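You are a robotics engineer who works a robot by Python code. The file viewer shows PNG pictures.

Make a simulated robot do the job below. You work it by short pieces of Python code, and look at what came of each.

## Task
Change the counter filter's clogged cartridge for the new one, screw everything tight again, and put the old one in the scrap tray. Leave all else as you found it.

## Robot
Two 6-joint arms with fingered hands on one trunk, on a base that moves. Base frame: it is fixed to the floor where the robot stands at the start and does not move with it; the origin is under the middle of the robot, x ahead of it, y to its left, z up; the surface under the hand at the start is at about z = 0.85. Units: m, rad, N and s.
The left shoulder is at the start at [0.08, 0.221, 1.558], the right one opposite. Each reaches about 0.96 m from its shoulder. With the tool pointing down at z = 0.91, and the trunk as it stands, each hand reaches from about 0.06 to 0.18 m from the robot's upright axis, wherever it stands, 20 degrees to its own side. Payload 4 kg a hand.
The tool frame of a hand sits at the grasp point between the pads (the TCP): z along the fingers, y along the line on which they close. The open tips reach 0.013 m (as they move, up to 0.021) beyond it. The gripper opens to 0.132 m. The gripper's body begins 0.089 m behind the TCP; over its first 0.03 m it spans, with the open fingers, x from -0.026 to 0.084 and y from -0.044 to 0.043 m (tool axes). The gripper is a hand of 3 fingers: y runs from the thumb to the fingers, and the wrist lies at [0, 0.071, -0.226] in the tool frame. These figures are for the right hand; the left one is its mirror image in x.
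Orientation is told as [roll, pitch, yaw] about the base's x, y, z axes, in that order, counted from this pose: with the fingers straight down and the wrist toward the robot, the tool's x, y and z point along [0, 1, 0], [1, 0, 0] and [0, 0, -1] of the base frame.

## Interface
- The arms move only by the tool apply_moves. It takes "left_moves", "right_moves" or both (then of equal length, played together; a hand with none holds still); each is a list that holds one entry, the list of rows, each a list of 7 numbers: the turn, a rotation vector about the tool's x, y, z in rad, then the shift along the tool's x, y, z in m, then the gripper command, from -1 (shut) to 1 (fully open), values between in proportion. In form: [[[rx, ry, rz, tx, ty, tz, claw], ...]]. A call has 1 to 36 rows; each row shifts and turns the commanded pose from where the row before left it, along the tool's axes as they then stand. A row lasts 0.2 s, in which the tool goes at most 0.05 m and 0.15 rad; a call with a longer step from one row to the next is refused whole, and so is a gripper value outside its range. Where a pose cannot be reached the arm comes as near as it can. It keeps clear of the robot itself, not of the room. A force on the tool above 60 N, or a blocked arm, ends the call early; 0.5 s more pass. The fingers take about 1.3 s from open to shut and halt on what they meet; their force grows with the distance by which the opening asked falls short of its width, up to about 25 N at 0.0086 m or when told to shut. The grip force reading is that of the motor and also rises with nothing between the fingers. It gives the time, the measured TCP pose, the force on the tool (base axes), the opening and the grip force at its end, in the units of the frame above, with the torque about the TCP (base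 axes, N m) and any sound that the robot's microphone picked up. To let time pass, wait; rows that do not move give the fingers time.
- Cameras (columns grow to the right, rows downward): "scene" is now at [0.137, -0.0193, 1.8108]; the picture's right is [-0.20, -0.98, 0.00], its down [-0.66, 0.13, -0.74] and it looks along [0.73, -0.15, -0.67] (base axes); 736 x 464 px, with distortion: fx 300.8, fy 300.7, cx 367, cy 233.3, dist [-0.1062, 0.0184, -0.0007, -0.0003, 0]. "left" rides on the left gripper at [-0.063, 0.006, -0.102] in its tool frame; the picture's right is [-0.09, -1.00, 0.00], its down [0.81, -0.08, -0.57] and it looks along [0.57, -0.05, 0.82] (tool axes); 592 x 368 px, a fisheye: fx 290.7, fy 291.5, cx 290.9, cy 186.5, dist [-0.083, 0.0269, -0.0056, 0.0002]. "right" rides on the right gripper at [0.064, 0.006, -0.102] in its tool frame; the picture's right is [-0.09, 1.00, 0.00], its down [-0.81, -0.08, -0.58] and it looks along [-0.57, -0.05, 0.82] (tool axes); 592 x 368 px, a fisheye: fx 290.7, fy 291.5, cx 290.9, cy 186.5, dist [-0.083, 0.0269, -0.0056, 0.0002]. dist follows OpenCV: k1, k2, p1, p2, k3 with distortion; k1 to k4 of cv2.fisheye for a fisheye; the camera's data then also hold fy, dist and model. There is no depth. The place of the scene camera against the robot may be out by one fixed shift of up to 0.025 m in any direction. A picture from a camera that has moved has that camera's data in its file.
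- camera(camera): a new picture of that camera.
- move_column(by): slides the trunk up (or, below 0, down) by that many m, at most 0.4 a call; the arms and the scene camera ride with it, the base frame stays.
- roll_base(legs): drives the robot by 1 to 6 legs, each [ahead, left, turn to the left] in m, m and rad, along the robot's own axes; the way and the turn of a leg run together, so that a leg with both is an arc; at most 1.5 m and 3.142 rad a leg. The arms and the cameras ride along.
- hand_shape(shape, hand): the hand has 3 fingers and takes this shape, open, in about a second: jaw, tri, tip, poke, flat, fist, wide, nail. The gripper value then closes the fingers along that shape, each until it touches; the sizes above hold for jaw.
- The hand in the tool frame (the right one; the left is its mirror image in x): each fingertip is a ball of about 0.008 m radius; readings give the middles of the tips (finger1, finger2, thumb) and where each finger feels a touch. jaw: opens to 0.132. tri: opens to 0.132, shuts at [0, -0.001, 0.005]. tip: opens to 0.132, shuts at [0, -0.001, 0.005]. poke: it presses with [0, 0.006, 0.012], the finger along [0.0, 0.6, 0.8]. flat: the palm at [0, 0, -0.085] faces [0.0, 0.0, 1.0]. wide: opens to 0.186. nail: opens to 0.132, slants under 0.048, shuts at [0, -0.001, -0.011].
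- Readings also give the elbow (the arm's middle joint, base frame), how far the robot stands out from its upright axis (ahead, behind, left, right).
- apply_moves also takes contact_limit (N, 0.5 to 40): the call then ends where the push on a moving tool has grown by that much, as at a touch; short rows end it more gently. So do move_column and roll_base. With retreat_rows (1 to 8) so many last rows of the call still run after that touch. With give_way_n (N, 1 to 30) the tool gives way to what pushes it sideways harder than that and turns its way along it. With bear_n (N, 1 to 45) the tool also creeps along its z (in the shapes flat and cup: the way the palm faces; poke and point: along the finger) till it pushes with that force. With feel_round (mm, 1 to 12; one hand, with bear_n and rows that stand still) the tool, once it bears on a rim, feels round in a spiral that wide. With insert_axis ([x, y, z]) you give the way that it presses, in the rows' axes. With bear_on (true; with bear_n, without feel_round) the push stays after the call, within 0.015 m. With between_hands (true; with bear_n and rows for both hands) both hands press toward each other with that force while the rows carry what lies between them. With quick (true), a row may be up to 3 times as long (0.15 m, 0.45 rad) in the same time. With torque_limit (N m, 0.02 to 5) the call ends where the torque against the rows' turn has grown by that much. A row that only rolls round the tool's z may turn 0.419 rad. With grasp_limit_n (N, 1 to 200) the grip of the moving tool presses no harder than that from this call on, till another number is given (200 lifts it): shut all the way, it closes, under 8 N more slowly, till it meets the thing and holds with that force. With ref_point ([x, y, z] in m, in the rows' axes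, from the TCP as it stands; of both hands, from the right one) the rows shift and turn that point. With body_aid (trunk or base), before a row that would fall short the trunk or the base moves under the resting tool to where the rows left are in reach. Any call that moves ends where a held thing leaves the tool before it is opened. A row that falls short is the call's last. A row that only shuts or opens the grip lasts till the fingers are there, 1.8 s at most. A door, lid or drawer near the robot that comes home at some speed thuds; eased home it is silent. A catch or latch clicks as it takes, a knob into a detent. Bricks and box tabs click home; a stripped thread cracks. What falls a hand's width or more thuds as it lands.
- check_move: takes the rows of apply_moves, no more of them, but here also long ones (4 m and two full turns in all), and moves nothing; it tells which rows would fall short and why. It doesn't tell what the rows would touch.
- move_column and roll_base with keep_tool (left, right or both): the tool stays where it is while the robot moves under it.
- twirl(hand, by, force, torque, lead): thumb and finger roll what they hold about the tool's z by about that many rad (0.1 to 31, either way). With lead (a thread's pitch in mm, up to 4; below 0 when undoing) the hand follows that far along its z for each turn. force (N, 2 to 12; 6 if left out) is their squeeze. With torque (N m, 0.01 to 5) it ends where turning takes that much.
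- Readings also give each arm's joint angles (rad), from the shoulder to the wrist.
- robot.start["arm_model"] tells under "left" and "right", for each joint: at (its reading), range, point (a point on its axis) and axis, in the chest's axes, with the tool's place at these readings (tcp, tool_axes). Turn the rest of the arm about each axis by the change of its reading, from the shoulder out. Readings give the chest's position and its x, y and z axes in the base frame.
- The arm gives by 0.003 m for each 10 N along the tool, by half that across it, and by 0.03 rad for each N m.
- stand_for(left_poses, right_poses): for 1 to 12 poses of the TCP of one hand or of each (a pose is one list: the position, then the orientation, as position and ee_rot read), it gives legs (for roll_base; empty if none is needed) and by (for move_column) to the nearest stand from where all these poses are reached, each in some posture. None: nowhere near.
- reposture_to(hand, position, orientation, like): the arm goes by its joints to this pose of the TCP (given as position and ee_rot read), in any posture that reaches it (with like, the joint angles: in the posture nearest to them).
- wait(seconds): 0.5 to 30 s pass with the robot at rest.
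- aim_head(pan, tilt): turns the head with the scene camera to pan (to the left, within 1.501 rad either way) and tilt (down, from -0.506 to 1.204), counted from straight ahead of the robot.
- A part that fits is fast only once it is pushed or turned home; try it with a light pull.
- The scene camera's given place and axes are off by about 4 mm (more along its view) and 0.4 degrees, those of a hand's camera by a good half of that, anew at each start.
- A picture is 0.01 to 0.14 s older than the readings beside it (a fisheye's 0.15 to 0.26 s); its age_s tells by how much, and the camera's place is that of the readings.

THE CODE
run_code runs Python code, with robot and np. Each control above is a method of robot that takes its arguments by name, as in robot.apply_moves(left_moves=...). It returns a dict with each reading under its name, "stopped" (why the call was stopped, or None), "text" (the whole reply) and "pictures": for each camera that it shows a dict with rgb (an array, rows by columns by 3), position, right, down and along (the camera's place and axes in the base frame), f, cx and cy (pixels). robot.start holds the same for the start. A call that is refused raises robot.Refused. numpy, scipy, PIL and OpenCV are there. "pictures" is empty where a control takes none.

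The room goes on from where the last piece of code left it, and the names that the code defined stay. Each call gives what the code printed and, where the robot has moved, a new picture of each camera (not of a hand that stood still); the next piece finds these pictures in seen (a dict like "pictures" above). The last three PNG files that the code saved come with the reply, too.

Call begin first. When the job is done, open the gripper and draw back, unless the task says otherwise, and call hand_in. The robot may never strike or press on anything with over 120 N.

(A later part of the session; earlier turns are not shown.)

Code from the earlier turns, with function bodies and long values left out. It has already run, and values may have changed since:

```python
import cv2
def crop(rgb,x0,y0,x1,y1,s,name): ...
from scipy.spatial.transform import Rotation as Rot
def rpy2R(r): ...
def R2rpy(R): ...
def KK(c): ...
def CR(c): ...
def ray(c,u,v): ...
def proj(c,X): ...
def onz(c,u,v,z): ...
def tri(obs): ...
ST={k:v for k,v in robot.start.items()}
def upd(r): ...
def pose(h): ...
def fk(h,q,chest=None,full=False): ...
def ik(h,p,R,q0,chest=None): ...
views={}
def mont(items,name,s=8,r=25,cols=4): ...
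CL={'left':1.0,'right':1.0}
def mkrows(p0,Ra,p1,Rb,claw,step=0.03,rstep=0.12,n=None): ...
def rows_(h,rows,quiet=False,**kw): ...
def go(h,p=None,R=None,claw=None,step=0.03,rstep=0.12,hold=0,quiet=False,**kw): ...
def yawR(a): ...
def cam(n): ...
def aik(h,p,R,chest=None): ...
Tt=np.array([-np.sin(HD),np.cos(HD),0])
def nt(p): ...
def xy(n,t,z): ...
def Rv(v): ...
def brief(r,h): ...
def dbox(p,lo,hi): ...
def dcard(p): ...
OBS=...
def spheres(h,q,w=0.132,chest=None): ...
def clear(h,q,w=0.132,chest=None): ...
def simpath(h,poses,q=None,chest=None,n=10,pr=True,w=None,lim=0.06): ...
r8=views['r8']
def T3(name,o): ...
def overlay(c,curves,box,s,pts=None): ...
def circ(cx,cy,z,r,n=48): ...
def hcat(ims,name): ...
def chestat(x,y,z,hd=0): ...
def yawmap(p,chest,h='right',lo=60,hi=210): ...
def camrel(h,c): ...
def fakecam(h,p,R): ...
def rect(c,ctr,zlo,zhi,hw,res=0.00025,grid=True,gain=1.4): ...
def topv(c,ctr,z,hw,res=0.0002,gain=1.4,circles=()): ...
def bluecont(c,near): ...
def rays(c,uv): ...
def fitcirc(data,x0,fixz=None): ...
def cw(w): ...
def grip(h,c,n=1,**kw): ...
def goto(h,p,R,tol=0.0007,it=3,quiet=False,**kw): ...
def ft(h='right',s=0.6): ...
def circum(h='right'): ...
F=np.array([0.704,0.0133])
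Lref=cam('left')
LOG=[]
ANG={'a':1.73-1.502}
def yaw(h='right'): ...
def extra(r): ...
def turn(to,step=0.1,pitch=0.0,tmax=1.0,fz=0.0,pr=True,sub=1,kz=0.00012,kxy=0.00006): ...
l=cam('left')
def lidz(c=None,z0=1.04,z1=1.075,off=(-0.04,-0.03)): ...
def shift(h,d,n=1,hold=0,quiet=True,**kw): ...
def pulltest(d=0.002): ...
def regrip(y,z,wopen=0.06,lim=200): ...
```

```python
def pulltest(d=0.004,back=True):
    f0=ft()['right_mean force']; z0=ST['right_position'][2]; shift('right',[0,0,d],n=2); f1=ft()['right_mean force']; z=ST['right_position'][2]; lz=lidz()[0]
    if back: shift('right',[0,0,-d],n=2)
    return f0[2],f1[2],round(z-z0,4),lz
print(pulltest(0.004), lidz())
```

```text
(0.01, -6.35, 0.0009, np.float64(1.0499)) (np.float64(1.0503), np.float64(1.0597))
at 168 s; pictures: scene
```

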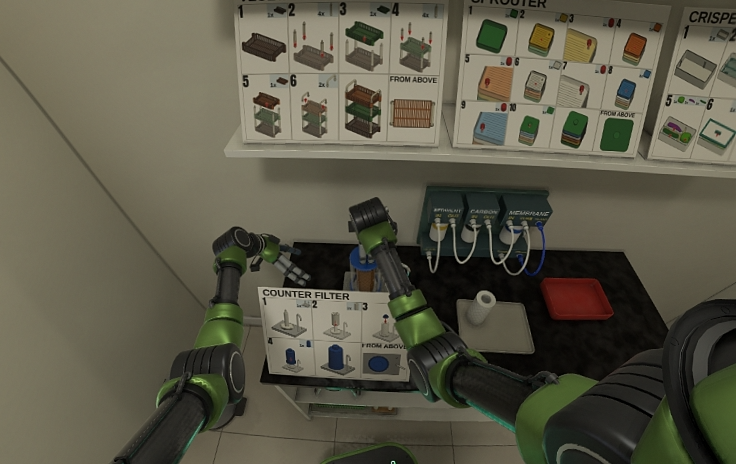

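```python
for k in range(5):
    regrip(1.5,1.076+0.003*ANG['a']/6.283)
    ok=turn(3.0,step=0.38,sub=3,pitch=0.003,pr=False)
    pt=pulltest(0.004)
    print('ang %.2f'%ANG['a'],'Tz',[round(a[1],2) for a in LOG[-4:]],pt,lidz())
    if not ok or pt[2]>0.0025: break
l=cam('left'); hcat([rect(Lref,F,0.82,1.10,0.09),rect(l,F,0.82,1.10,0.09)],'a.png')
```

```text
regrip [0.706, 0.0126, 1.0785] 0.0363 ctr [0.7053 0.0129] F [-1.3, 0.3, 0.0] {}
ang 7.49 Tz [-0.06, -0.08, -0.07, -0.07] (-0.8, -9.93, 0.0004, np.float64(1.0502)) (np.float64(1.0514), np.float64(1.0608))
  regrip [0.7037, 0.0122, 1.0793] 0.0369 ctr [0.704  0.0128] F [0.1, -1.6, -0.7] {}
ang 8.99 Tz [-0.06, -0.04, -0.06, -0.08] (-0.07, -7.7, 0.0005, np.float64(1.0512)) (np.float64(1.0515), np.float64(1.0613))
  regrip [0.7062, 0.011, 1.0802] 0.0365 ctr [0.7061 0.0132] F [-0.8, -0.1, 1.4] {}
ang 10.49 Tz [-0.07, -0.07, -0.06, -0.06] (-0.45, -6.5, 0.0016, np.float64(1.0526)) (np.float64(1.0523), np.float64(1.0626))
  regrip [0.7054, 0.0122, 1.0805] 0.0361 ctr [0.7043 0.0134] F [-0.5, -1.6, 0.0] {}
ang 11.98 Tz [-0.08, -0.09, -0.06, -0.04] (-0.12, -6.86, 0.0013, np.float64(1.053)) (np.float64(1.0528), np.float64(1.0632))
  regrip [0.7032, 0.0137, 1.0808] 0.0364 ctr [0.7029 0.0134] F [-0.5, 0.6, 0.2] {}
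ang 13.48 Tz [-0.08, -0.05, -0.03, -0.04] (-0.08, -4.93, 0.0003, np.float64(1.0526)) (np.float64(1.0546), np.float64(1.0648))
at 240 s; pictures: scene, a.png
```

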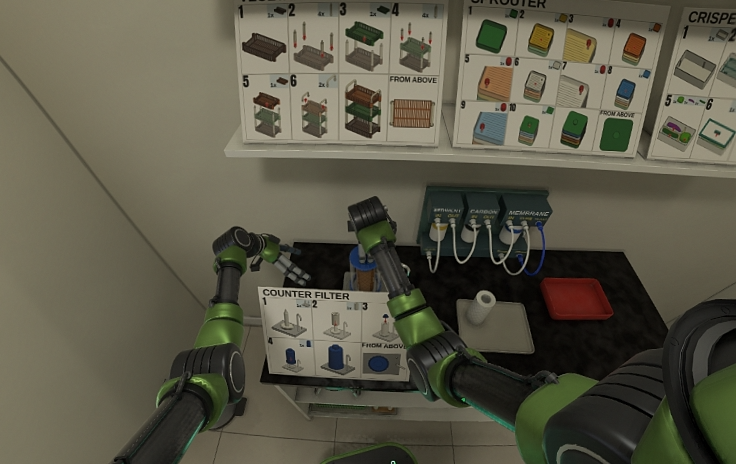

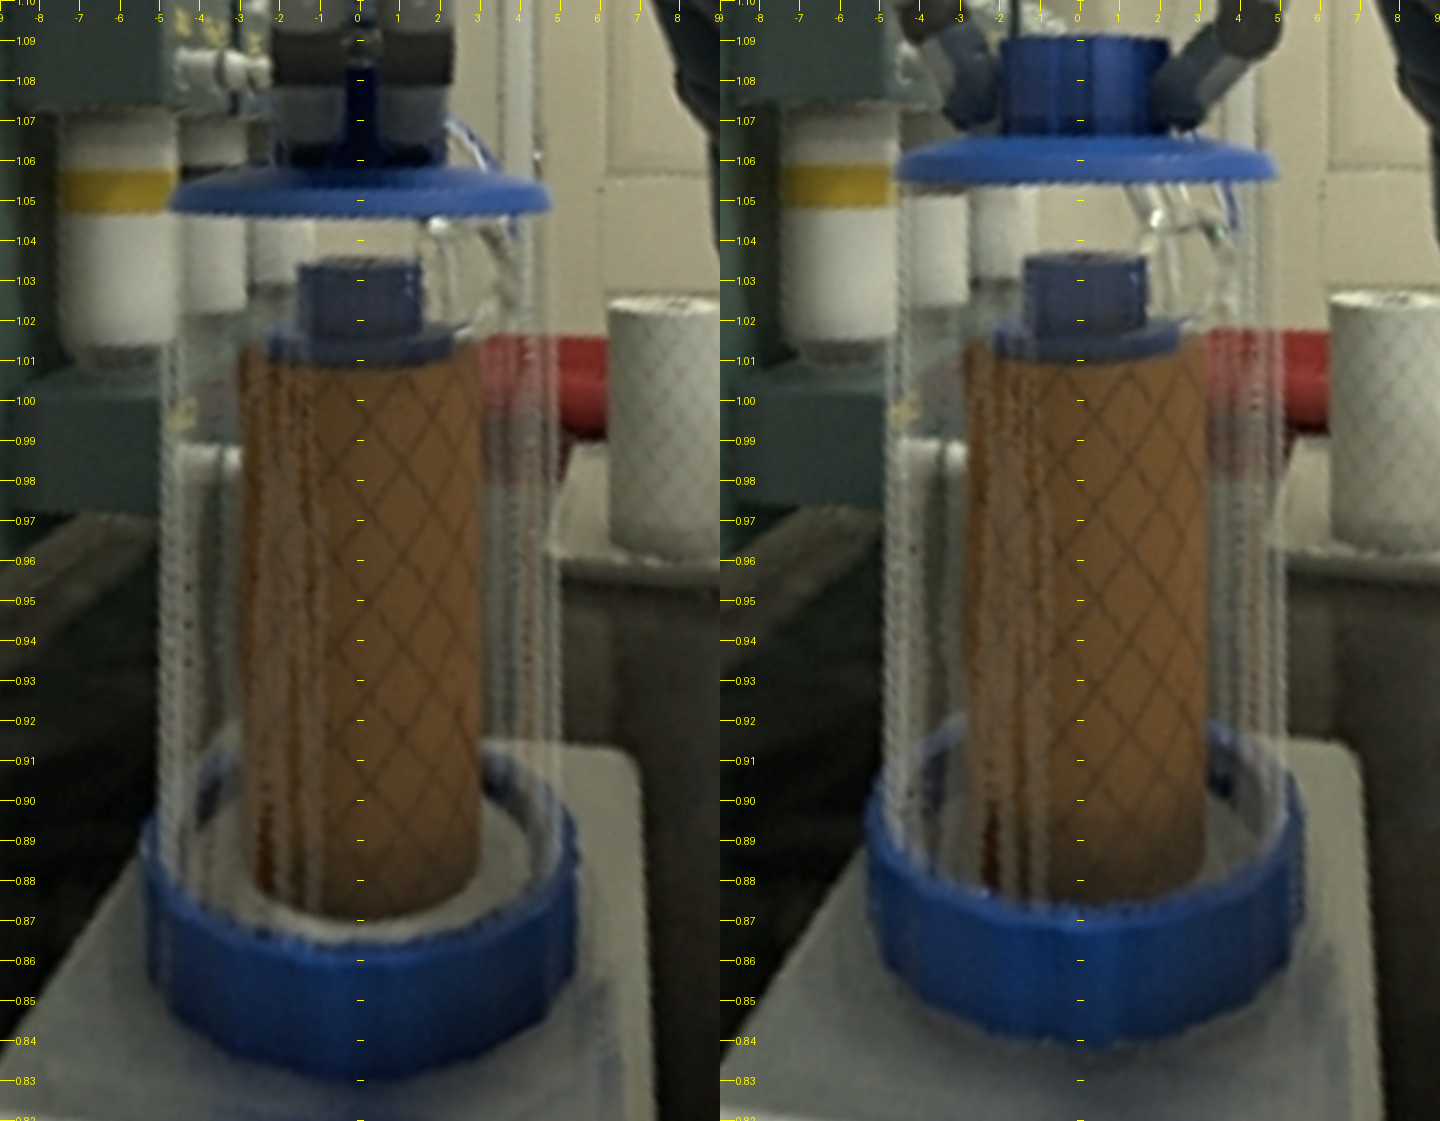

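```python
for k in range(5):
    regrip(1.5,1.0765+0.003*ANG['a']/6.283)
    ok=turn(3.0,step=0.38,sub=3,pitch=0.003,pr=False)
    pt=pulltest(0.005)
    print('ang %.2f'%ANG['a'],'Tz',[round(a[1],2) for a in LOG[-4:]],pt,lidz())
    if not ok or pt[2]>0.003: break
l=cam('left'); hcat([rect(Lref,F,0.82,1.10,0.09),rect(l,F,0.82,1.10,0.09)],'a.png')
```

```text
regrip [0.7038, 0.0115, 1.0822] 0.0359 ctr [0.7035 0.012 ] F [-0.4, -2.9, -0.1] {}
ang 14.97 Tz [-0.1, -0.04, -0.07, -0.04] (-0.04, -6.88, 0.0003, np.float64(1.0537)) (np.float64(1.0547), np.float64(1.0642))
  regrip [0.7035, 0.0124, 1.0841] 0.0364 ctr [0.7019 0.0139] F [0.6, -1.1, 0.3] {}
ang 16.47 Tz [-0.05, -0.09, -0.04, -0.07] (-0.27, -7.66, 0.0023, np.float64(1.0565)) (np.float64(1.0551), np.float64(1.0649))
  regrip [0.7052, 0.0122, 1.087] 0.0365 ctr [0.7052 0.0133] F [0.4, -1.0, -0.8] {}
ang 17.98 Tz [-0.04, -0.04, -0.06, -0.07] (-1.38, -9.22, -0.0003, np.float64(1.0566)) (np.float64(1.055), np.float64(1.0651))
  regrip [0.7069, 0.0148, 1.0844] 0.0365 ctr [0.7035 0.013 ] F [0.6, 1.6, -0.7] {}
ang 19.48 Tz [-0.07, -0.09, -0.01, 0.0] (-0.18, -2.18, 0.0074, np.float64(1.0656)) (np.float64(1.0597), np.float64(1.0696))
at 302 s; pictures: scene, right, a.png
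```

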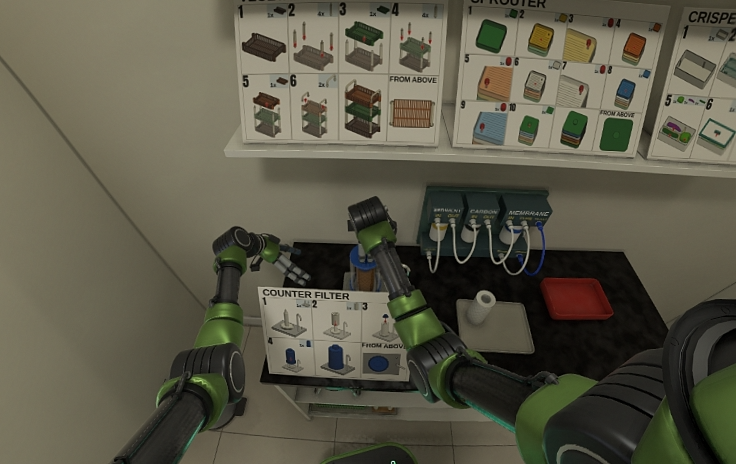

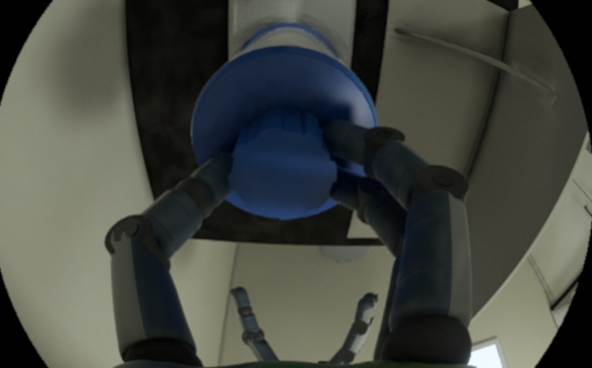

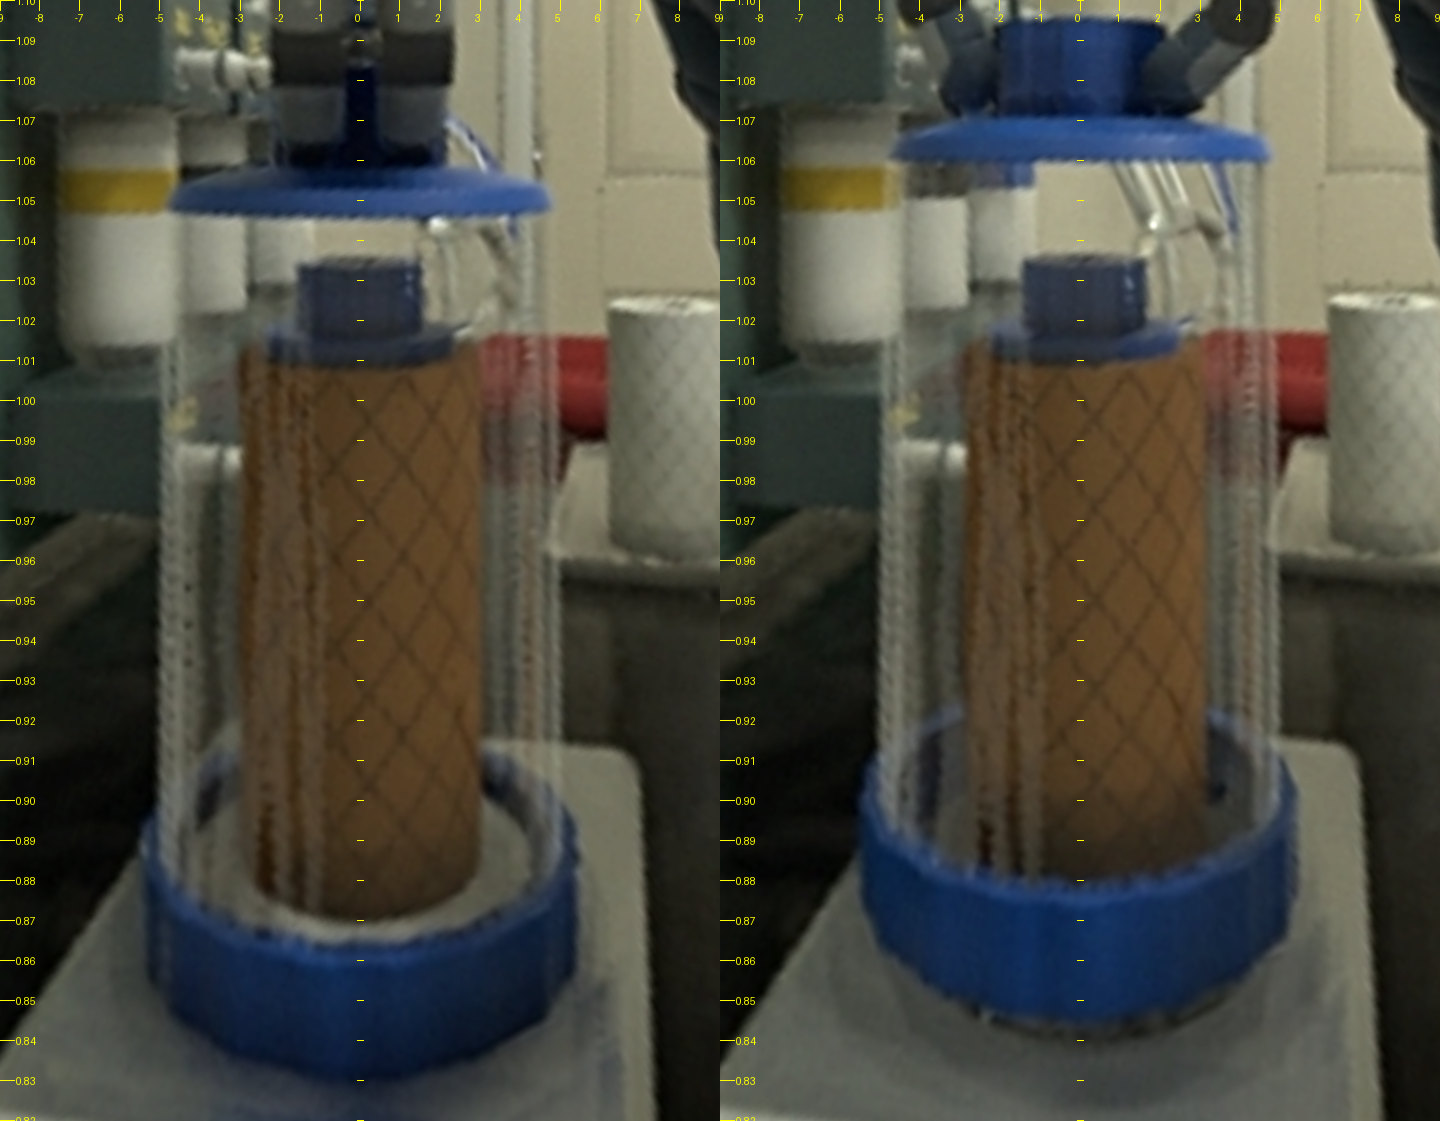

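```python
s=cam('scene'); views['s15']=s
crop(s['rgb'],400,180,680,420,4,'a.png')
for n,(u,v) in dict(wFL=(459,346),wFR=(534,353),wBR=(524,303),wBL=(457,298),cartfoot=(476,317),front=(480,394),front2=(600,402)).items(): print(n,nt(onz(s,u,v,0.85)))
for n,(u,v) in dict(rFL=(550,317),rFR=(612,318),rBR=(596,279),rBL=(541,278)).items(): print(n,nt(onz(s,u,v,0.885)))
print('cart top',nt(onz(s,486,298,0.982)))
T3('cart top',[(r8,203,44),(s,486,298),(views['s7'] if 0 else s,486,298)])
print(pose('right'),nt(pose('right')[0]))
```

```text
wFL [ 0.477  -0.1061  0.85  ]
wFR [ 0.4557 -0.3496  0.85  ]
wBR [ 0.637  -0.3657  0.85  ]
wBL [ 0.6519 -0.1237  0.85  ]
cartfoot [ 0.5799 -0.1795  0.85  ]
front [ 0.3315 -0.1497  0.85  ]
front2 [ 0.303  -0.5172  0.85  ]
rFL [ 0.5659 -0.423   0.885 ]
rFR [ 0.562  -0.6519  0.885 ]
rBR [ 0.7217 -0.6625  0.885 ]
rBL [ 0.722  -0.4413  0.885 ]
cart top [ 0.5799 -0.173   0.982 ]
cart top [ 0.5008 -0.3206  0.9998] nt [ 0.5715 -0.164   0.9998] [ 0.3 -5.2 -0.6 -0.5 -0.6 -0.5]
(array([0.7025, 0.0148, 1.0858]), array([[-0.1441, -0.9895,  0.0068],
       [-0.9896,  0.1441,  0.0051],
       [-0.006 , -0.006 , -1.    ]])) [0.6689 0.2151 1.0858]
at 302 s; pictures: a.png
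```

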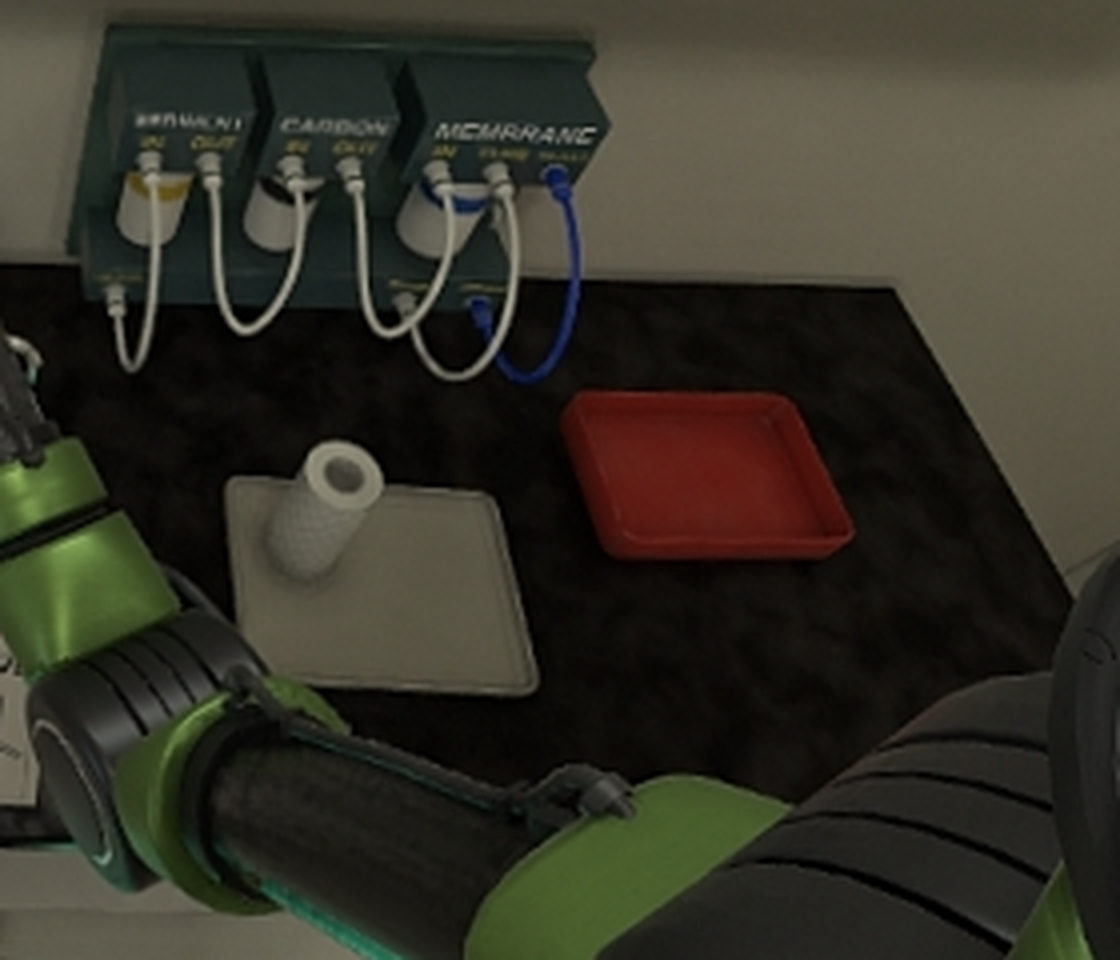

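```python
Fn=nt([F[0],F[1],0])[:2]; HB=0.203
def hpose(B,th,y):
    R=Rv(-Tt*np.radians(th))@yawR(y); return B-R[:,2]*HB,R
def hlift(zb,th,y=2.85):
    zp=max(zb,(zb+1.011)/2); B=xy(Fn[0]+(zp-zb)*np.tan(np.radians(th)),Fn[1],zb); return hpose(B,th,y)
LIFT=[hlift(0.90,0,2.95),hlift(0.915,1,2.9),hlift(0.945,4.5),hlift(0.985,8.5),hlift(1.025,11),hlift(1.065,13)]
CARRY=[hpose(xy(0.635,0.205,1.11),13,2.85),hpose(xy(0.60,0.16,1.16),12,2.8),hpose(xy(0.53,-0.05,1.16),6,2.4),hpose(xy(0.45,-0.28,1.10),0,1.7),hpose(xy(0.44,-0.49,1.0),0,1.1),hpose(xy(0.44,-0.49,0.87),0,1.1)]
q,ok=simpath('right',LIFT+CARRY)
```

```text
[0.671 0.214 1.103] [0.   0.   2.95] .......... q [-0.18  0.45  0.    1.52 -0.24 -1.31 -2.79] {'shelf': (0.043, 'wrist')}
[0.668 0.214 1.118] [0.   0.02 2.9 ] .......... q [-0.19  0.45  0.    1.56 -0.29 -1.35 -2.74] {'shelf': (0.035, 'wrist')}
[0.657 0.214 1.147] [-0.    0.08  2.85] .......... q [-0.22  0.42  0.    1.68 -0.35 -1.4  -2.7 ] {'shelf': (0.034, 'wrist')}
[0.643 0.214 1.186] [-0.    0.15  2.85] .......... q [-0.25  0.4   0.    1.82 -0.4  -1.46 -2.72] {'shelf': (0.037, 'wrist')}
[0.632 0.214 1.224] [-0.    0.19  2.85] .......... q [-0.27  0.41  0.    1.91 -0.43 -1.52 -2.74] {'shelf': (0.043, 'flange')}
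[0.625 0.214 1.263] [-0.    0.23  2.85] .......... q [-0.29  0.45  0.    1.99 -0.45 -1.59 -2.78] {'shelf': (0.021, 'palm')}
[0.589 0.205 1.308] [-0.    0.23  2.85] .......... q [-0.31  0.47  0.    2.13 -0.48 -1.75 -2.84] {'shelf': (0.021, 'palm')}
[0.558 0.16  1.359] [-0.01  0.21  2.8 ] .......... q [-0.27  0.54  0.    2.29 -0.5  -1.96 -2.94] {'shelf': (0.032, 'thumb')}
[ 0.509 -0.05   1.362] [-0.05  0.09  2.4 ] .xxxxxxxxx q [-0.23  0.53  0.    2.32 -0.5  -2.   -2.94] {'shelf': (0.051, 'thumb')}
[ 0.45  -0.28   1.303] [0.  0.  1.7] xxxxxxxxxx q [-0.23  0.53  0.    2.32 -0.5  -2.   -2.94] {}
[ 0.44  -0.49   1.203] [0.  0.  1.1] xxJ....... q [ 1.17  0.51  0.    1.74 -0.52 -1.72 -2.49] {}
[ 0.44  -0.49   1.073] [0.  0.  1.1] .......... q [ 1.17  0.37  0.    1.54 -0.52 -1.44 -2.33] {}
at 302 s; pictures: none, as the robot has not moved
```

```python
def hclear(poses,n=10,R_=0.054):
    o={}
    for (p0,Ra),(p1,Rb) in zip(poses[:-1],poses[1:]):
        rv=Rot.from_matrix(Rb@Ra.T).as_rotvec()
        for s in np.linspace(0,1,n):
            p=p0+s*(p1-p0);R=Rv(rv*s)@Ra; a=np.linspace(0,6.283,24)
            X=np.array([nt(p+R@np.array([R_*np.cos(b),R_*np.sin(b),z])) for b in a for z in np.linspace(0.025,HB,6)])
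            for k,f in list(OBS.items())+[('spout',lambda p:dbox(p,[0.645,0.065,0.85],[0.68,0.135,1.047])),('newcart',lambda p:dbox(p,[0.54,-0.21,0.85],[0.62,-0.13,0.99]))]:
                o[k]=min(o.get(k,9),round(float(f(X).min()),3))
    return o
LIFT=[hlift(0.90,0,2.95),hlift(0.915,1,2.9),hlift(0.945,4.5),hlift(0.985,8.5),hlift(1.025,12),hlift(1.06,15)]
CARRY=[hpose(xy(0.63,0.205,1.085),15,2.85),hpose(xy(0.615,0.10,1.09),13,2.8),hpose(xy(0.605,-0.02,1.085),12,2.55),hpose(xy(0.56,-0.17,1.06),10,2.15),hpose(xy(0.48,-0.33,1.02),4,1.6),hpose(xy(0.44,-0.49,0.96),0,1.1),hpose(xy(0.44,-0.49,0.87),0,1.1)]
q,ok=simpath('right',LIFT+CARRY); print(hclear(LIFT+CARRY))
```

```text
[0.671 0.214 1.103] [0.   0.   2.95] .......... q [-0.18  0.45  0.    1.52 -0.24 -1.31 -2.79] {'shelf': (0.043, 'wrist')}
[0.668 0.214 1.118] [0.   0.02 2.9 ] .......... q [-0.19  0.45  0.    1.56 -0.29 -1.35 -2.74] {'shelf': (0.035, 'wrist')}
[0.657 0.214 1.147] [-0.    0.08  2.85] .......... q [-0.22  0.42  0.    1.68 -0.35 -1.4  -2.7 ] {'shelf': (0.034, 'wrist')}
[0.643 0.214 1.186] [-0.    0.15  2.85] .......... q [-0.25  0.4   0.    1.82 -0.4  -1.46 -2.72] {'shelf': (0.037, 'wrist')}
[0.629 0.214 1.224] [-0.    0.21  2.85] .......... q [-0.28  0.39  0.    1.93 -0.44 -1.51 -2.74] {'shelf': (0.047, 'flange')}
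[0.618 0.214 1.256] [-0.    0.26  2.85] .......... q [-0.3   0.4   0.    2.02 -0.48 -1.55 -2.76] {'shelf': (0.035, 'palm')}
[0.577 0.205 1.281] [-0.    0.26  2.85] .......... q [-0.34  0.38  0.    2.17 -0.51 -1.67 -2.8 ] {'shelf': (0.036, 'palm')}
[0.569 0.1   1.288] [-0.01  0.23  2.8 ] .......... q [-0.11  0.31  0.    2.34 -0.35 -1.76 -2.92] {'shelf': (0.059, 'thumb')}
[ 0.563 -0.02   1.284] [-0.06  0.2   2.54] .......... q [ 0.19  0.26  0.    2.41 -0.27 -1.8  -2.91] {}
[ 0.525 -0.17   1.26 ] [-0.11  0.13  2.14] .......... q [ 0.59  0.21  0.    2.42 -0.22 -1.8  -2.84] {}
[ 0.466 -0.33   1.223] [-0.07  0.02  1.6 ] .......... q [ 0.95  0.27  0.    2.2  -0.34 -1.8  -2.72] {}
[ 0.44  -0.49   1.163] [0.  0.  1.1] .......... q [ 1.17  0.45  0.    1.69 -0.52 -1.64 -2.44] {}
[ 0.44  -0.49   1.073] [0.  0.  1.1] .......... q [ 1.17  0.37  0.    1.54 -0.52 -1.44 -2.33] {}
{'shelf': 0.146, 'wall': 0.153, 'RO': 0.098, 'tubes': 0.0, 'card': 0.034, 'top': 0.02, 'spout': 0.025, 'newcart': 0.05}
at 302 s; pictures: none, as the robot has not moved
```

```python
CARRY[2]=hpose(xy(0.595,-0.02,1.09),12,2.55)
ims=[]
for p,R in LIFT[:4]:
    r=go('right',p,R,step=0.01,rstep=0.04,contact_limit=5)
    if r['stopped']: break
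    ft(); ims.append(rect(cam('left'),F,0.84,1.22,0.08,res=0.0004))
hcat(ims,'a.png')
```

```text
right t 303.0 p [0.7042, 0.0118, 1.1011] rpy [0.004, -0.001, 2.951] F [-0.4, 0.7, -2.4] T [0.01, -0.01, 0.0] w 0.0362 gf 24.9 | stop: None
   extra {'right_touch': [[0.0098, 0.0195, 0.0051], [-0.0079, 0.017, 0.0042], [-0.0003, -0.0225, 0.0028]]}
right t 305.0 p [0.7003, 0.0117, 1.1197] rpy [-0.001, 0.015, 2.899] F [0.2, -0.8, -2.9] T [-0.01, 0.0, 0.0] w 0.0362 gf 25.4 | stop: None
   extra {'right_touch': [[0.0093, 0.0186, 0.0049], [-0.0076, 0.0181, 0.0051], [0.0, -0.0233, 0.0027]]}
right t 307.2 p [0.6916, 0.0197, 1.1453] rpy [-0.003, 0.078, 2.848] F [-0.2, 0.2, -2.7] T [-0.02, 0.0, 0.0] w 0.0362 gf 25.4 | stop: None
   extra {'right_touch': [[0.0106, 0.0191, 0.0044], [-0.0088, 0.0179, 0.0039], [0.0002, -0.0229, 0.0034]]}
right t 310.1 p [0.6764, 0.0203, 1.1882] rpy [0.0, 0.151, 2.849] F [0.0, 0.2, -2.3] T [0.02, 0.02, -0.03] w 0.0362 gf 24.7 | stop: None
   extra {'right_touch': [[0.0101, 0.0188, 0.0053], [-0.0075, 0.0189, 0.0053], [0.0001, -0.0226, 0.0034]]}
at 311 s; pictures: scene, right, a.png
```

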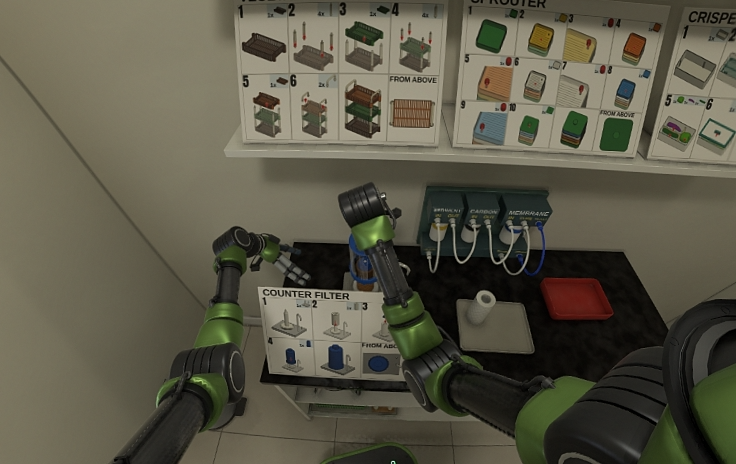

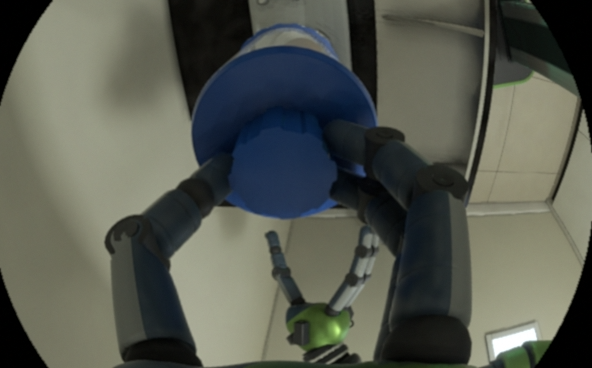

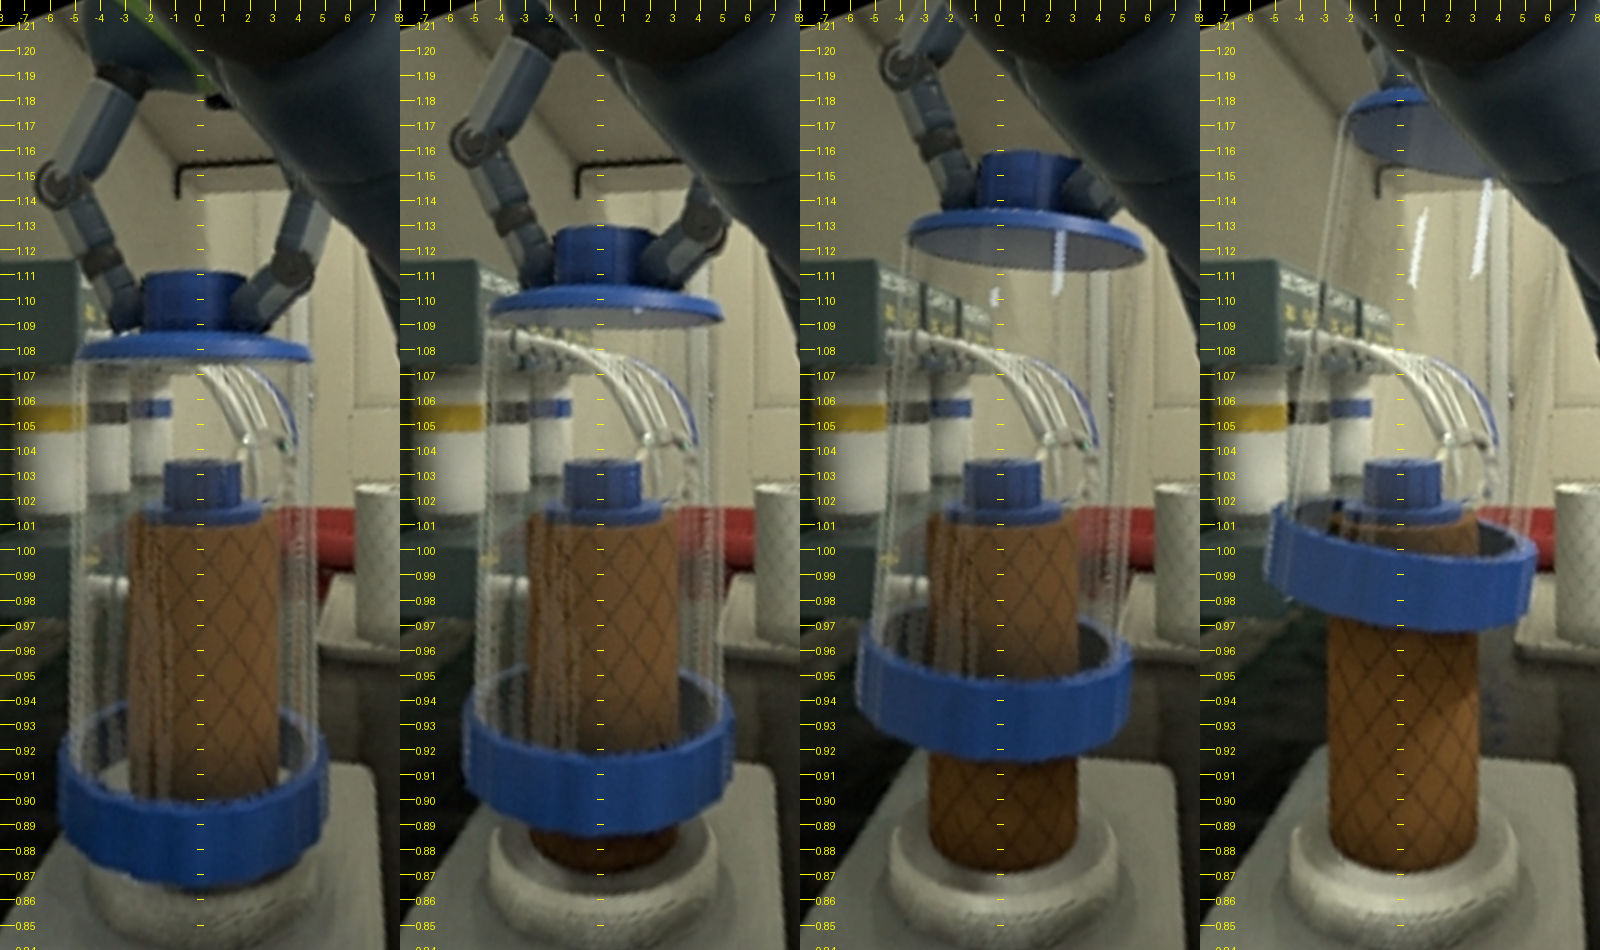

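```python
ims=[]
for p,R in LIFT[4:]+CARRY[:2]:
    r=go('right',p,R,step=0.01,rstep=0.04,contact_limit=5)
    if r['stopped']: break
    ft(); ims.append(rect(cam('left'),F,0.84,1.22,0.08,res=0.0004))
hcat(ims,'a.png')
```

```text
right t 312.7 p [0.6654, 0.0256, 1.2244] rpy [0.004, 0.211, 2.851] F [-0.2, -0.1, -2.1] T [0.01, 0.02, 0.0] w 0.0362 gf 25.3 | stop: None
   extra {'right_touch': [[0.0102, 0.019, 0.0055], [-0.0084, 0.0178, 0.0043], [-0.0008, -0.023, 0.003]]}
right t 315.2 p [0.6514, 0.0283, 1.2541] rpy [-0.001, 0.26, 2.848] F [-0.5, 0.2, -2.6] T [0.02, 0.03, 0.0] w 0.0362 gf 24.7 | stop: None
   extra {'right_touch': [[0.0099, 0.0182, 0.0051], [-0.0072, 0.0176, 0.0045], [0.0004, -0.0234, 0.0032]]}
right t 318.2 p [0.6133, 0.0314, 1.282] rpy [-0.001, 0.261, 2.85] F [-0.8, -0.1, -2.7] T [0.02, 0.05, -0.03] w 0.0362 gf 25.1 | stop: None
   extra {'right_touch': [[0.0102, 0.0192, 0.0051], [-0.0077, 0.0182, 0.0053], [0.0004, -0.0231, 0.0035]]}
right t 323.6 p [0.5738, -0.0657, 1.2865] rpy [-0.009, 0.232, 2.806] F [-0.8, -0.5, -2.6] T [0.05, 0.06, 0.0] w 0.0364 gf 24.9 | stop: None
   extra {'right_touch': [[0.0106, 0.0198, 0.005], [-0.0086, 0.0175, 0.006], [-0.0006, -0.0232, 0.0031]]}
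at 324 s; pictures: scene, right, a.png
```

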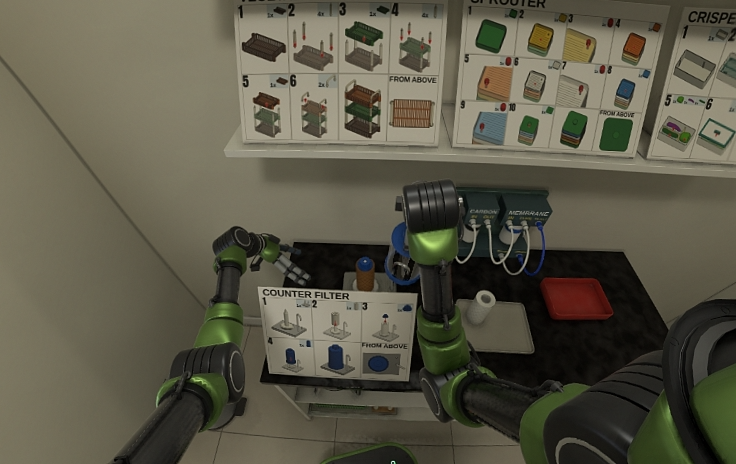

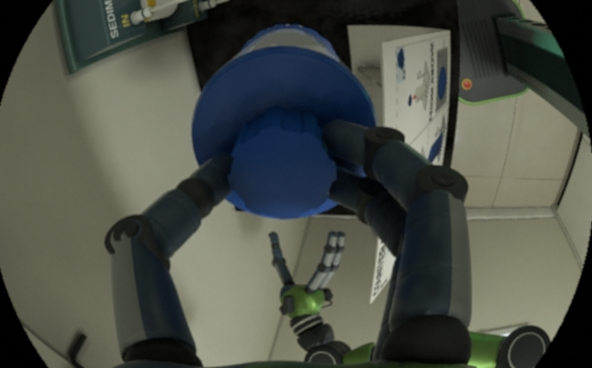

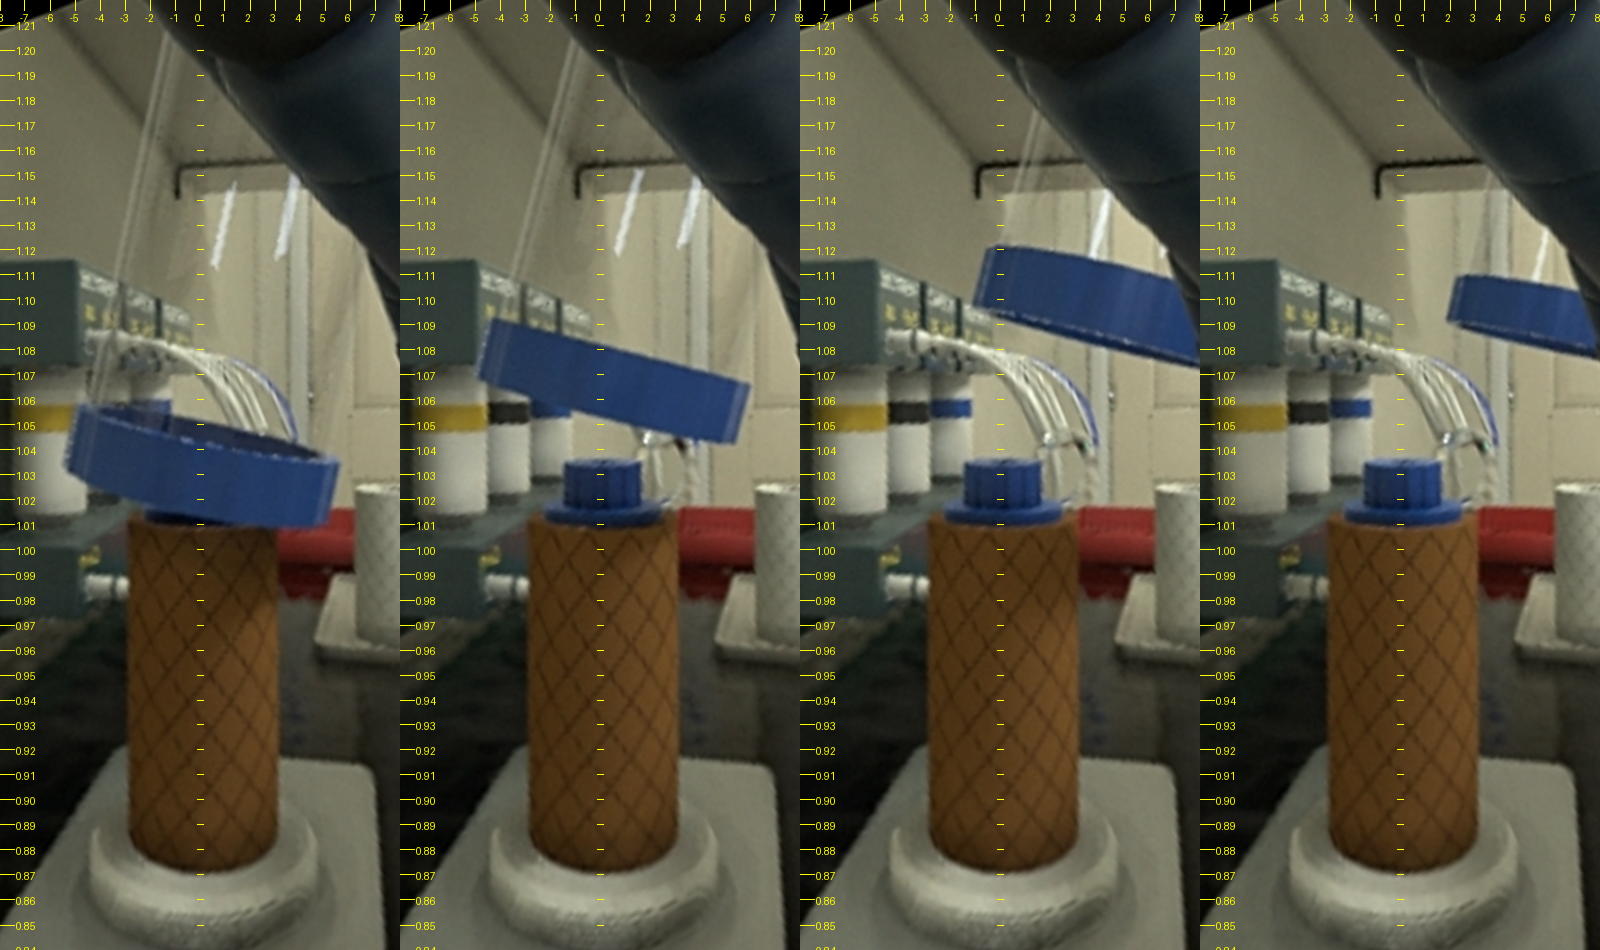

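```python
_brief=brief
def brief(r,h):
    print(h,'t',r['clock'],'p',r[h+'_position'],'rpy',r[h+'_ee_rot'],'F',r[h+'_force'],'T',r[h+'_wrist_torque'],'w',r[h+'_width'],'gf',r[h+'_finger_force'],'| stop:',r['stopped'],extra(r) or '')
HB=0.205
for i,(p,R) in enumerate(CARRY[2:6]):
    r=go('right',p,R,step=0.015,rstep=0.05,**({'contact_limit':5} if i==0 else {}))
    if r['stopped']: break
upd(robot.aim_head(pan=-0.6,tilt=0.95))
```

```text
right t 329.5 p [0.5241, -0.1793, 1.291] rpy [-0.058, 0.196, 2.551] F [0.0, 0.6, -2.8] T [0.07, 0.04, -0.02] w 0.0364 gf 25.1 | stop: None 
right t 333.0 p [0.4529, -0.3119, 1.2582] rpy [-0.12, 0.132, 2.132] F [0.4, -0.2, -2.1] T [0.02, 0.04, -0.02] w 0.0364 gf 25.1 | stop: None 
right t 335.9 p [0.3539, -0.4502, 1.2211] rpy [-0.063, 0.015, 1.605] F [0.1, 0.4, -2.4] T [0.01, -0.02, 0.01] w 0.0364 gf 24.7 | stop: None 
right t 338.8 p [0.2814, -0.5968, 1.1632] rpy [-0.004, -0.001, 1.102] F [0.6, -0.1, -2.4] T [-0.03, 0.0, -0.01] w 0.0364 gf 25.0 | stop: None
at 340 s; pictures: scene, right
```

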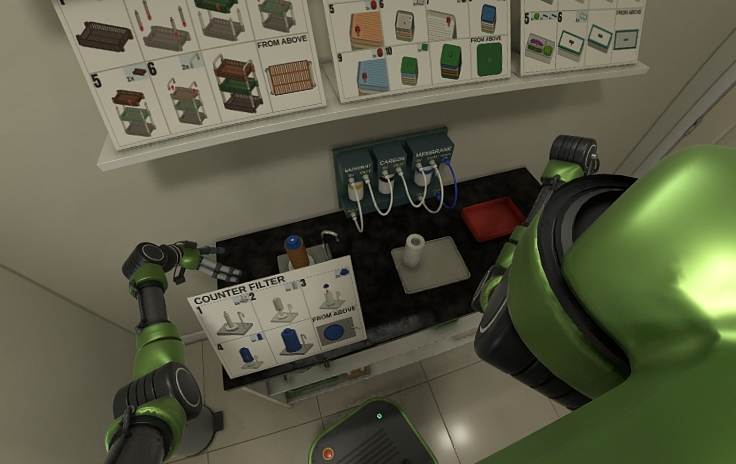

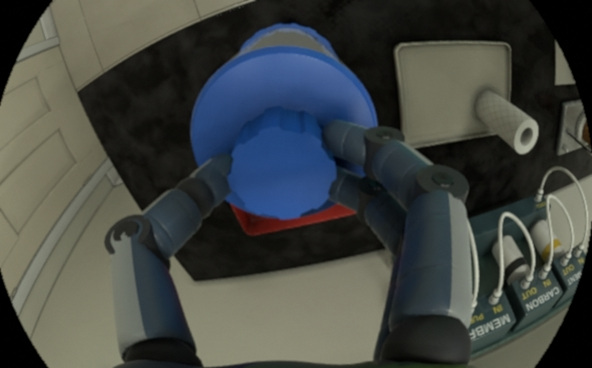

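```python
c=seen['right']; views['r16']=c
print('edge',nt(onz(c,78,93,0.85)),nt(onz(c,160,38,0.85)),nt(onz(c,250,2,0.85)),'red',nt(onz(c,232,207,0.885)))
HS=xy(0.44,-0.49,0); 
goto('right',HS+[0,0,1.08],yawR(1.1),tol=0.0015)
r=go('right',HS+[0,0,1.04],yawR(1.1),step=0.002,contact_limit=3)
ft(); brief(ST,'right'); print(ST['right_mean force'])
```

```text
edge [ 0.3526 -0.8773  0.85  ] [ 0.3455 -0.6704  0.85  ] [ 0.347  -0.5242  0.85  ] red [ 0.6533 -0.6563  0.885 ]
right t 342.5 p [0.281, -0.5957, 1.08] rpy [-0.004, 0.003, 1.103] F [-0.8, 0.1, -2.6] T [0.0, 0.0, -0.01] w 0.0364 gf 25.0 | stop: None 
right t 346.4 p [0.2803, -0.595, 1.0524] rpy [0.006, 0.004, 1.095] F [0.5, -0.7, -1.1] T [0.01, 0.0, 0.0] w 0.0366 gf 25.1 | stop: stopped in row 17 (right hand): the force on the tool changed by as much as was asked; the commanded pose now lies on the row's line, as far along as the tool got {'stopped in row 17 (right hand)': "the force on the tool changed by as much as was asked; the commanded pose now lies on the row's line, as far along as the tool got"}
right t 347.0 p [0.2802, -0.5949, 1.0525] rpy [0.006, 0.004, 1.095] F [0.4, -0.5, -1.2] T [-0.01, -0.04, 0.0] w 0.0366 gf 25.1 | stop: None {'stopped in row 17 (right hand)': "the force on the tool changed by as much as was asked; the commanded pose now lies on the row's line, as far along as the tool got"}
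[0.17, 0.02, -1.95]
at 347 s; pictures: scene, right
```

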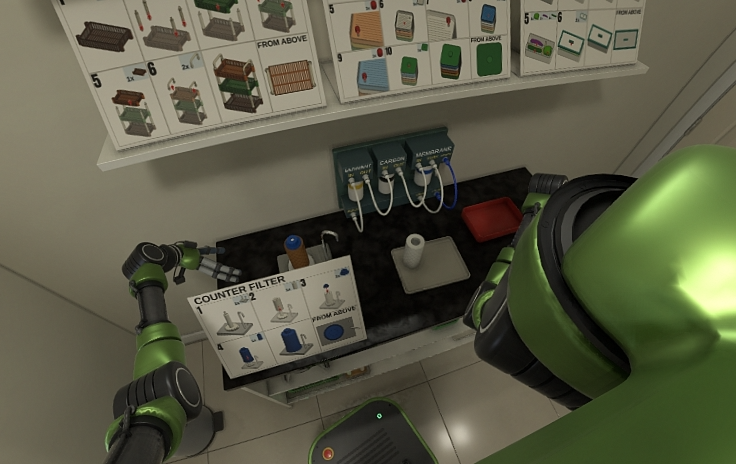

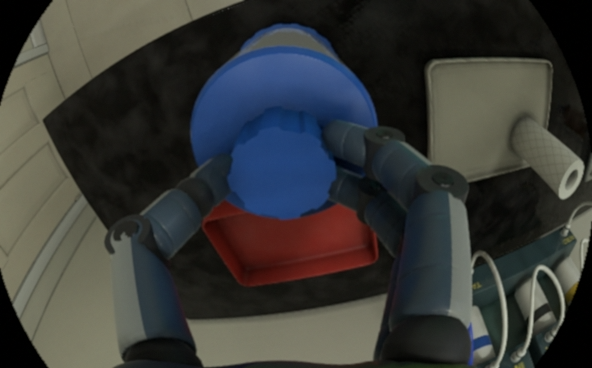

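```python
def upd(r):
    for k in [k for k in ST if k not in robot.start]: del ST[k]
    for k,v in r.items():
        if k not in('pictures',): ST[k]=v
    return r
def settle(target=0.3,d=0.0005,n=8):
    for i in range(n):
        f=ft(s=0.5)['right_mean force']
        if f[2]>target: break
        shift('right',[0,0,-d])
    print('settled',ST['right_position'],ST.get('right_mean force'))
settle(0.0)
HPUT=(pose('right'),circum()); print(HPUT)
grip('right',cw(0.066),2)
views['r17']=cam('right')
go('right',pose('right')[0]+[0,0,0.06],step=0.015); ft()
views['r18']=cam('right')
```

```text
settled [0.2792, -0.595, 1.0527] [0.37, -0.19, 0.13]
((array([ 0.2792, -0.595 ,  1.0527]), array([[-0.8889,  0.458 , -0.0081],
       [ 0.4581,  0.8889, -0.0026],
       [ 0.006 , -0.006 , -1.    ]])), (array([ 0.0046, -0.0024]), np.float64(0.020317476191235154), array([ 0.274 , -0.595 ,  1.0527])))
right t 351.0 p [0.2792, -0.5937, 1.052] rpy [0.006, 0.006, 1.095] F [0.3, -0.4, -0.3] T [0.0, -0.02, -0.02] w 0.0661 gf 0.1 | stop: None 
right t 352.5 p [0.2798, -0.5936, 1.1116] rpy [0.006, 0.006, 1.095] F [-0.4, 0.2, 0.6] T [0.02, -0.02, -0.01] w 0.0661 gf 0.0 | stop: None
at 353 s; pictures: scene, right
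```

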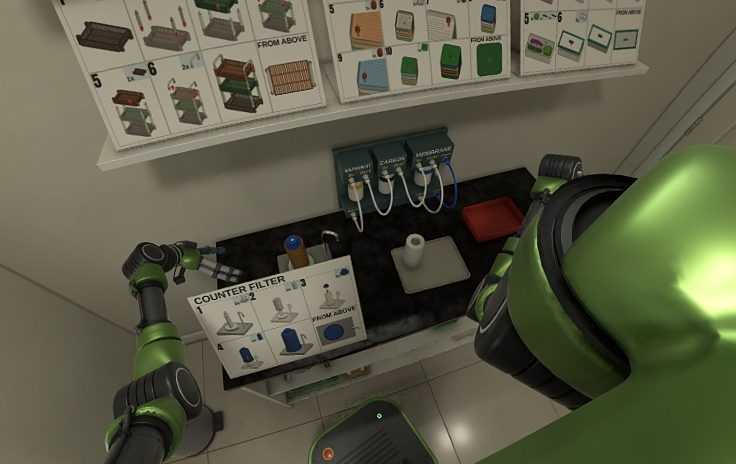

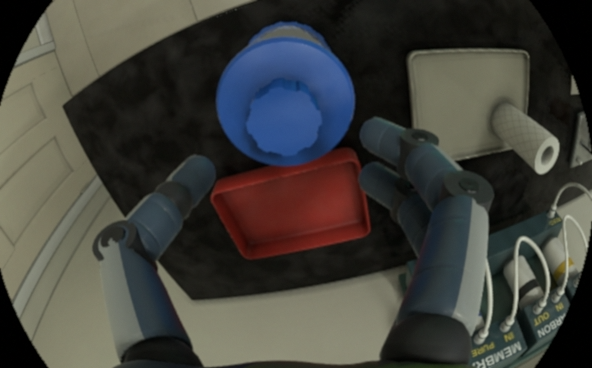

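```python
OBS['housing']=lambda p:np.hypot(np.maximum(np.hypot(p[:,0]-0.436,p[:,1]+0.49)-0.055,0),np.maximum(p[:,2]-1.063,0))
OBS['spout']=lambda p:dbox(p,[0.645,0.065,0.85],[0.68,0.135,1.047])
OBS['tubes']=lambda p:np.minimum(dbox(p,[0.655,-0.36,0.88],[0.8,0.01,1.05]),dbox(p,[0.70,-0.36,0.88],[0.8,0.01,1.12]))
path=[(xy(0.49,-0.33,1.12),yawR(1.6)),(xy(0.57,-0.17,1.06),yawR(1.3)),(xy(0.57,-0.17,1.06),yawR(2.3))]
simpath('right',path+[(xy(0.60,-0.03,1.12),yawR(2.5)),(xy(0.62,0.10,1.12),yawR(2.5)),(xy(*Fn,1.08),yawR(2.3)),(xy(*Fn,1.032),yawR(1.5)),(xy(*Fn,1.032),yawR(3.0))],w=0.066)
```

```text
[ 0.49 -0.33  1.12] [0.  0.  1.6] .......... q [ 0.89  0.17  0.    1.97 -0.4  -1.56 -2.61] {'housing': (0.032, 'thumb')}
[ 0.57 -0.17  1.06] [0.  0.  1.3] .......... q [ 0.44  0.2   0.    1.75 -0.7  -1.75 -1.95] {}
[ 0.57 -0.17  1.06] [0.  0.  2.3] .......... q [ 0.55  0.07  0.    1.91 -0.19 -1.31 -2.87] {'tubes': (0.039, 'thumb')}
[ 0.6  -0.03  1.12] [0.  0.  2.5] .......... q [ 0.23  0.16  0.    1.99 -0.26 -1.5  -2.8 ] {'tubes': (0.035, 'thumb')}
[0.62 0.1  1.12] [0.  0.  2.5] .......... q [-0.06  0.28  0.    1.83 -0.43 -1.54 -2.55] {'tubes': (0.037, 'thumb'), 'card': (0.039, 'fing'), 'spout': (0.057, 'thumb')}
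[0.671 0.214 1.08 ] [0.  0.  2.3] .......... q [-0.24  0.52  0.    1.34 -0.61 -1.5  -2.13] {'shelf': (0.055, 'wrist'), 'card': (0.049, 'fing'), 'spout': (0.036, 'thumb')}
[0.671 0.214 1.032] [0.  0.  1.5] .......... q [-0.25  0.7   0.    0.89 -0.68 -1.79 -1.33] {'spout': (0.018, 'thumb')}
[0.671 0.214 1.032] [0. 0. 3.] .......... q [-0.17  0.41  0.    1.37 -0.22 -1.11 -2.8 ] {'spout': (0.022, 'thumb')}
at 353 s; pictures: none, as the robot has not moved
```

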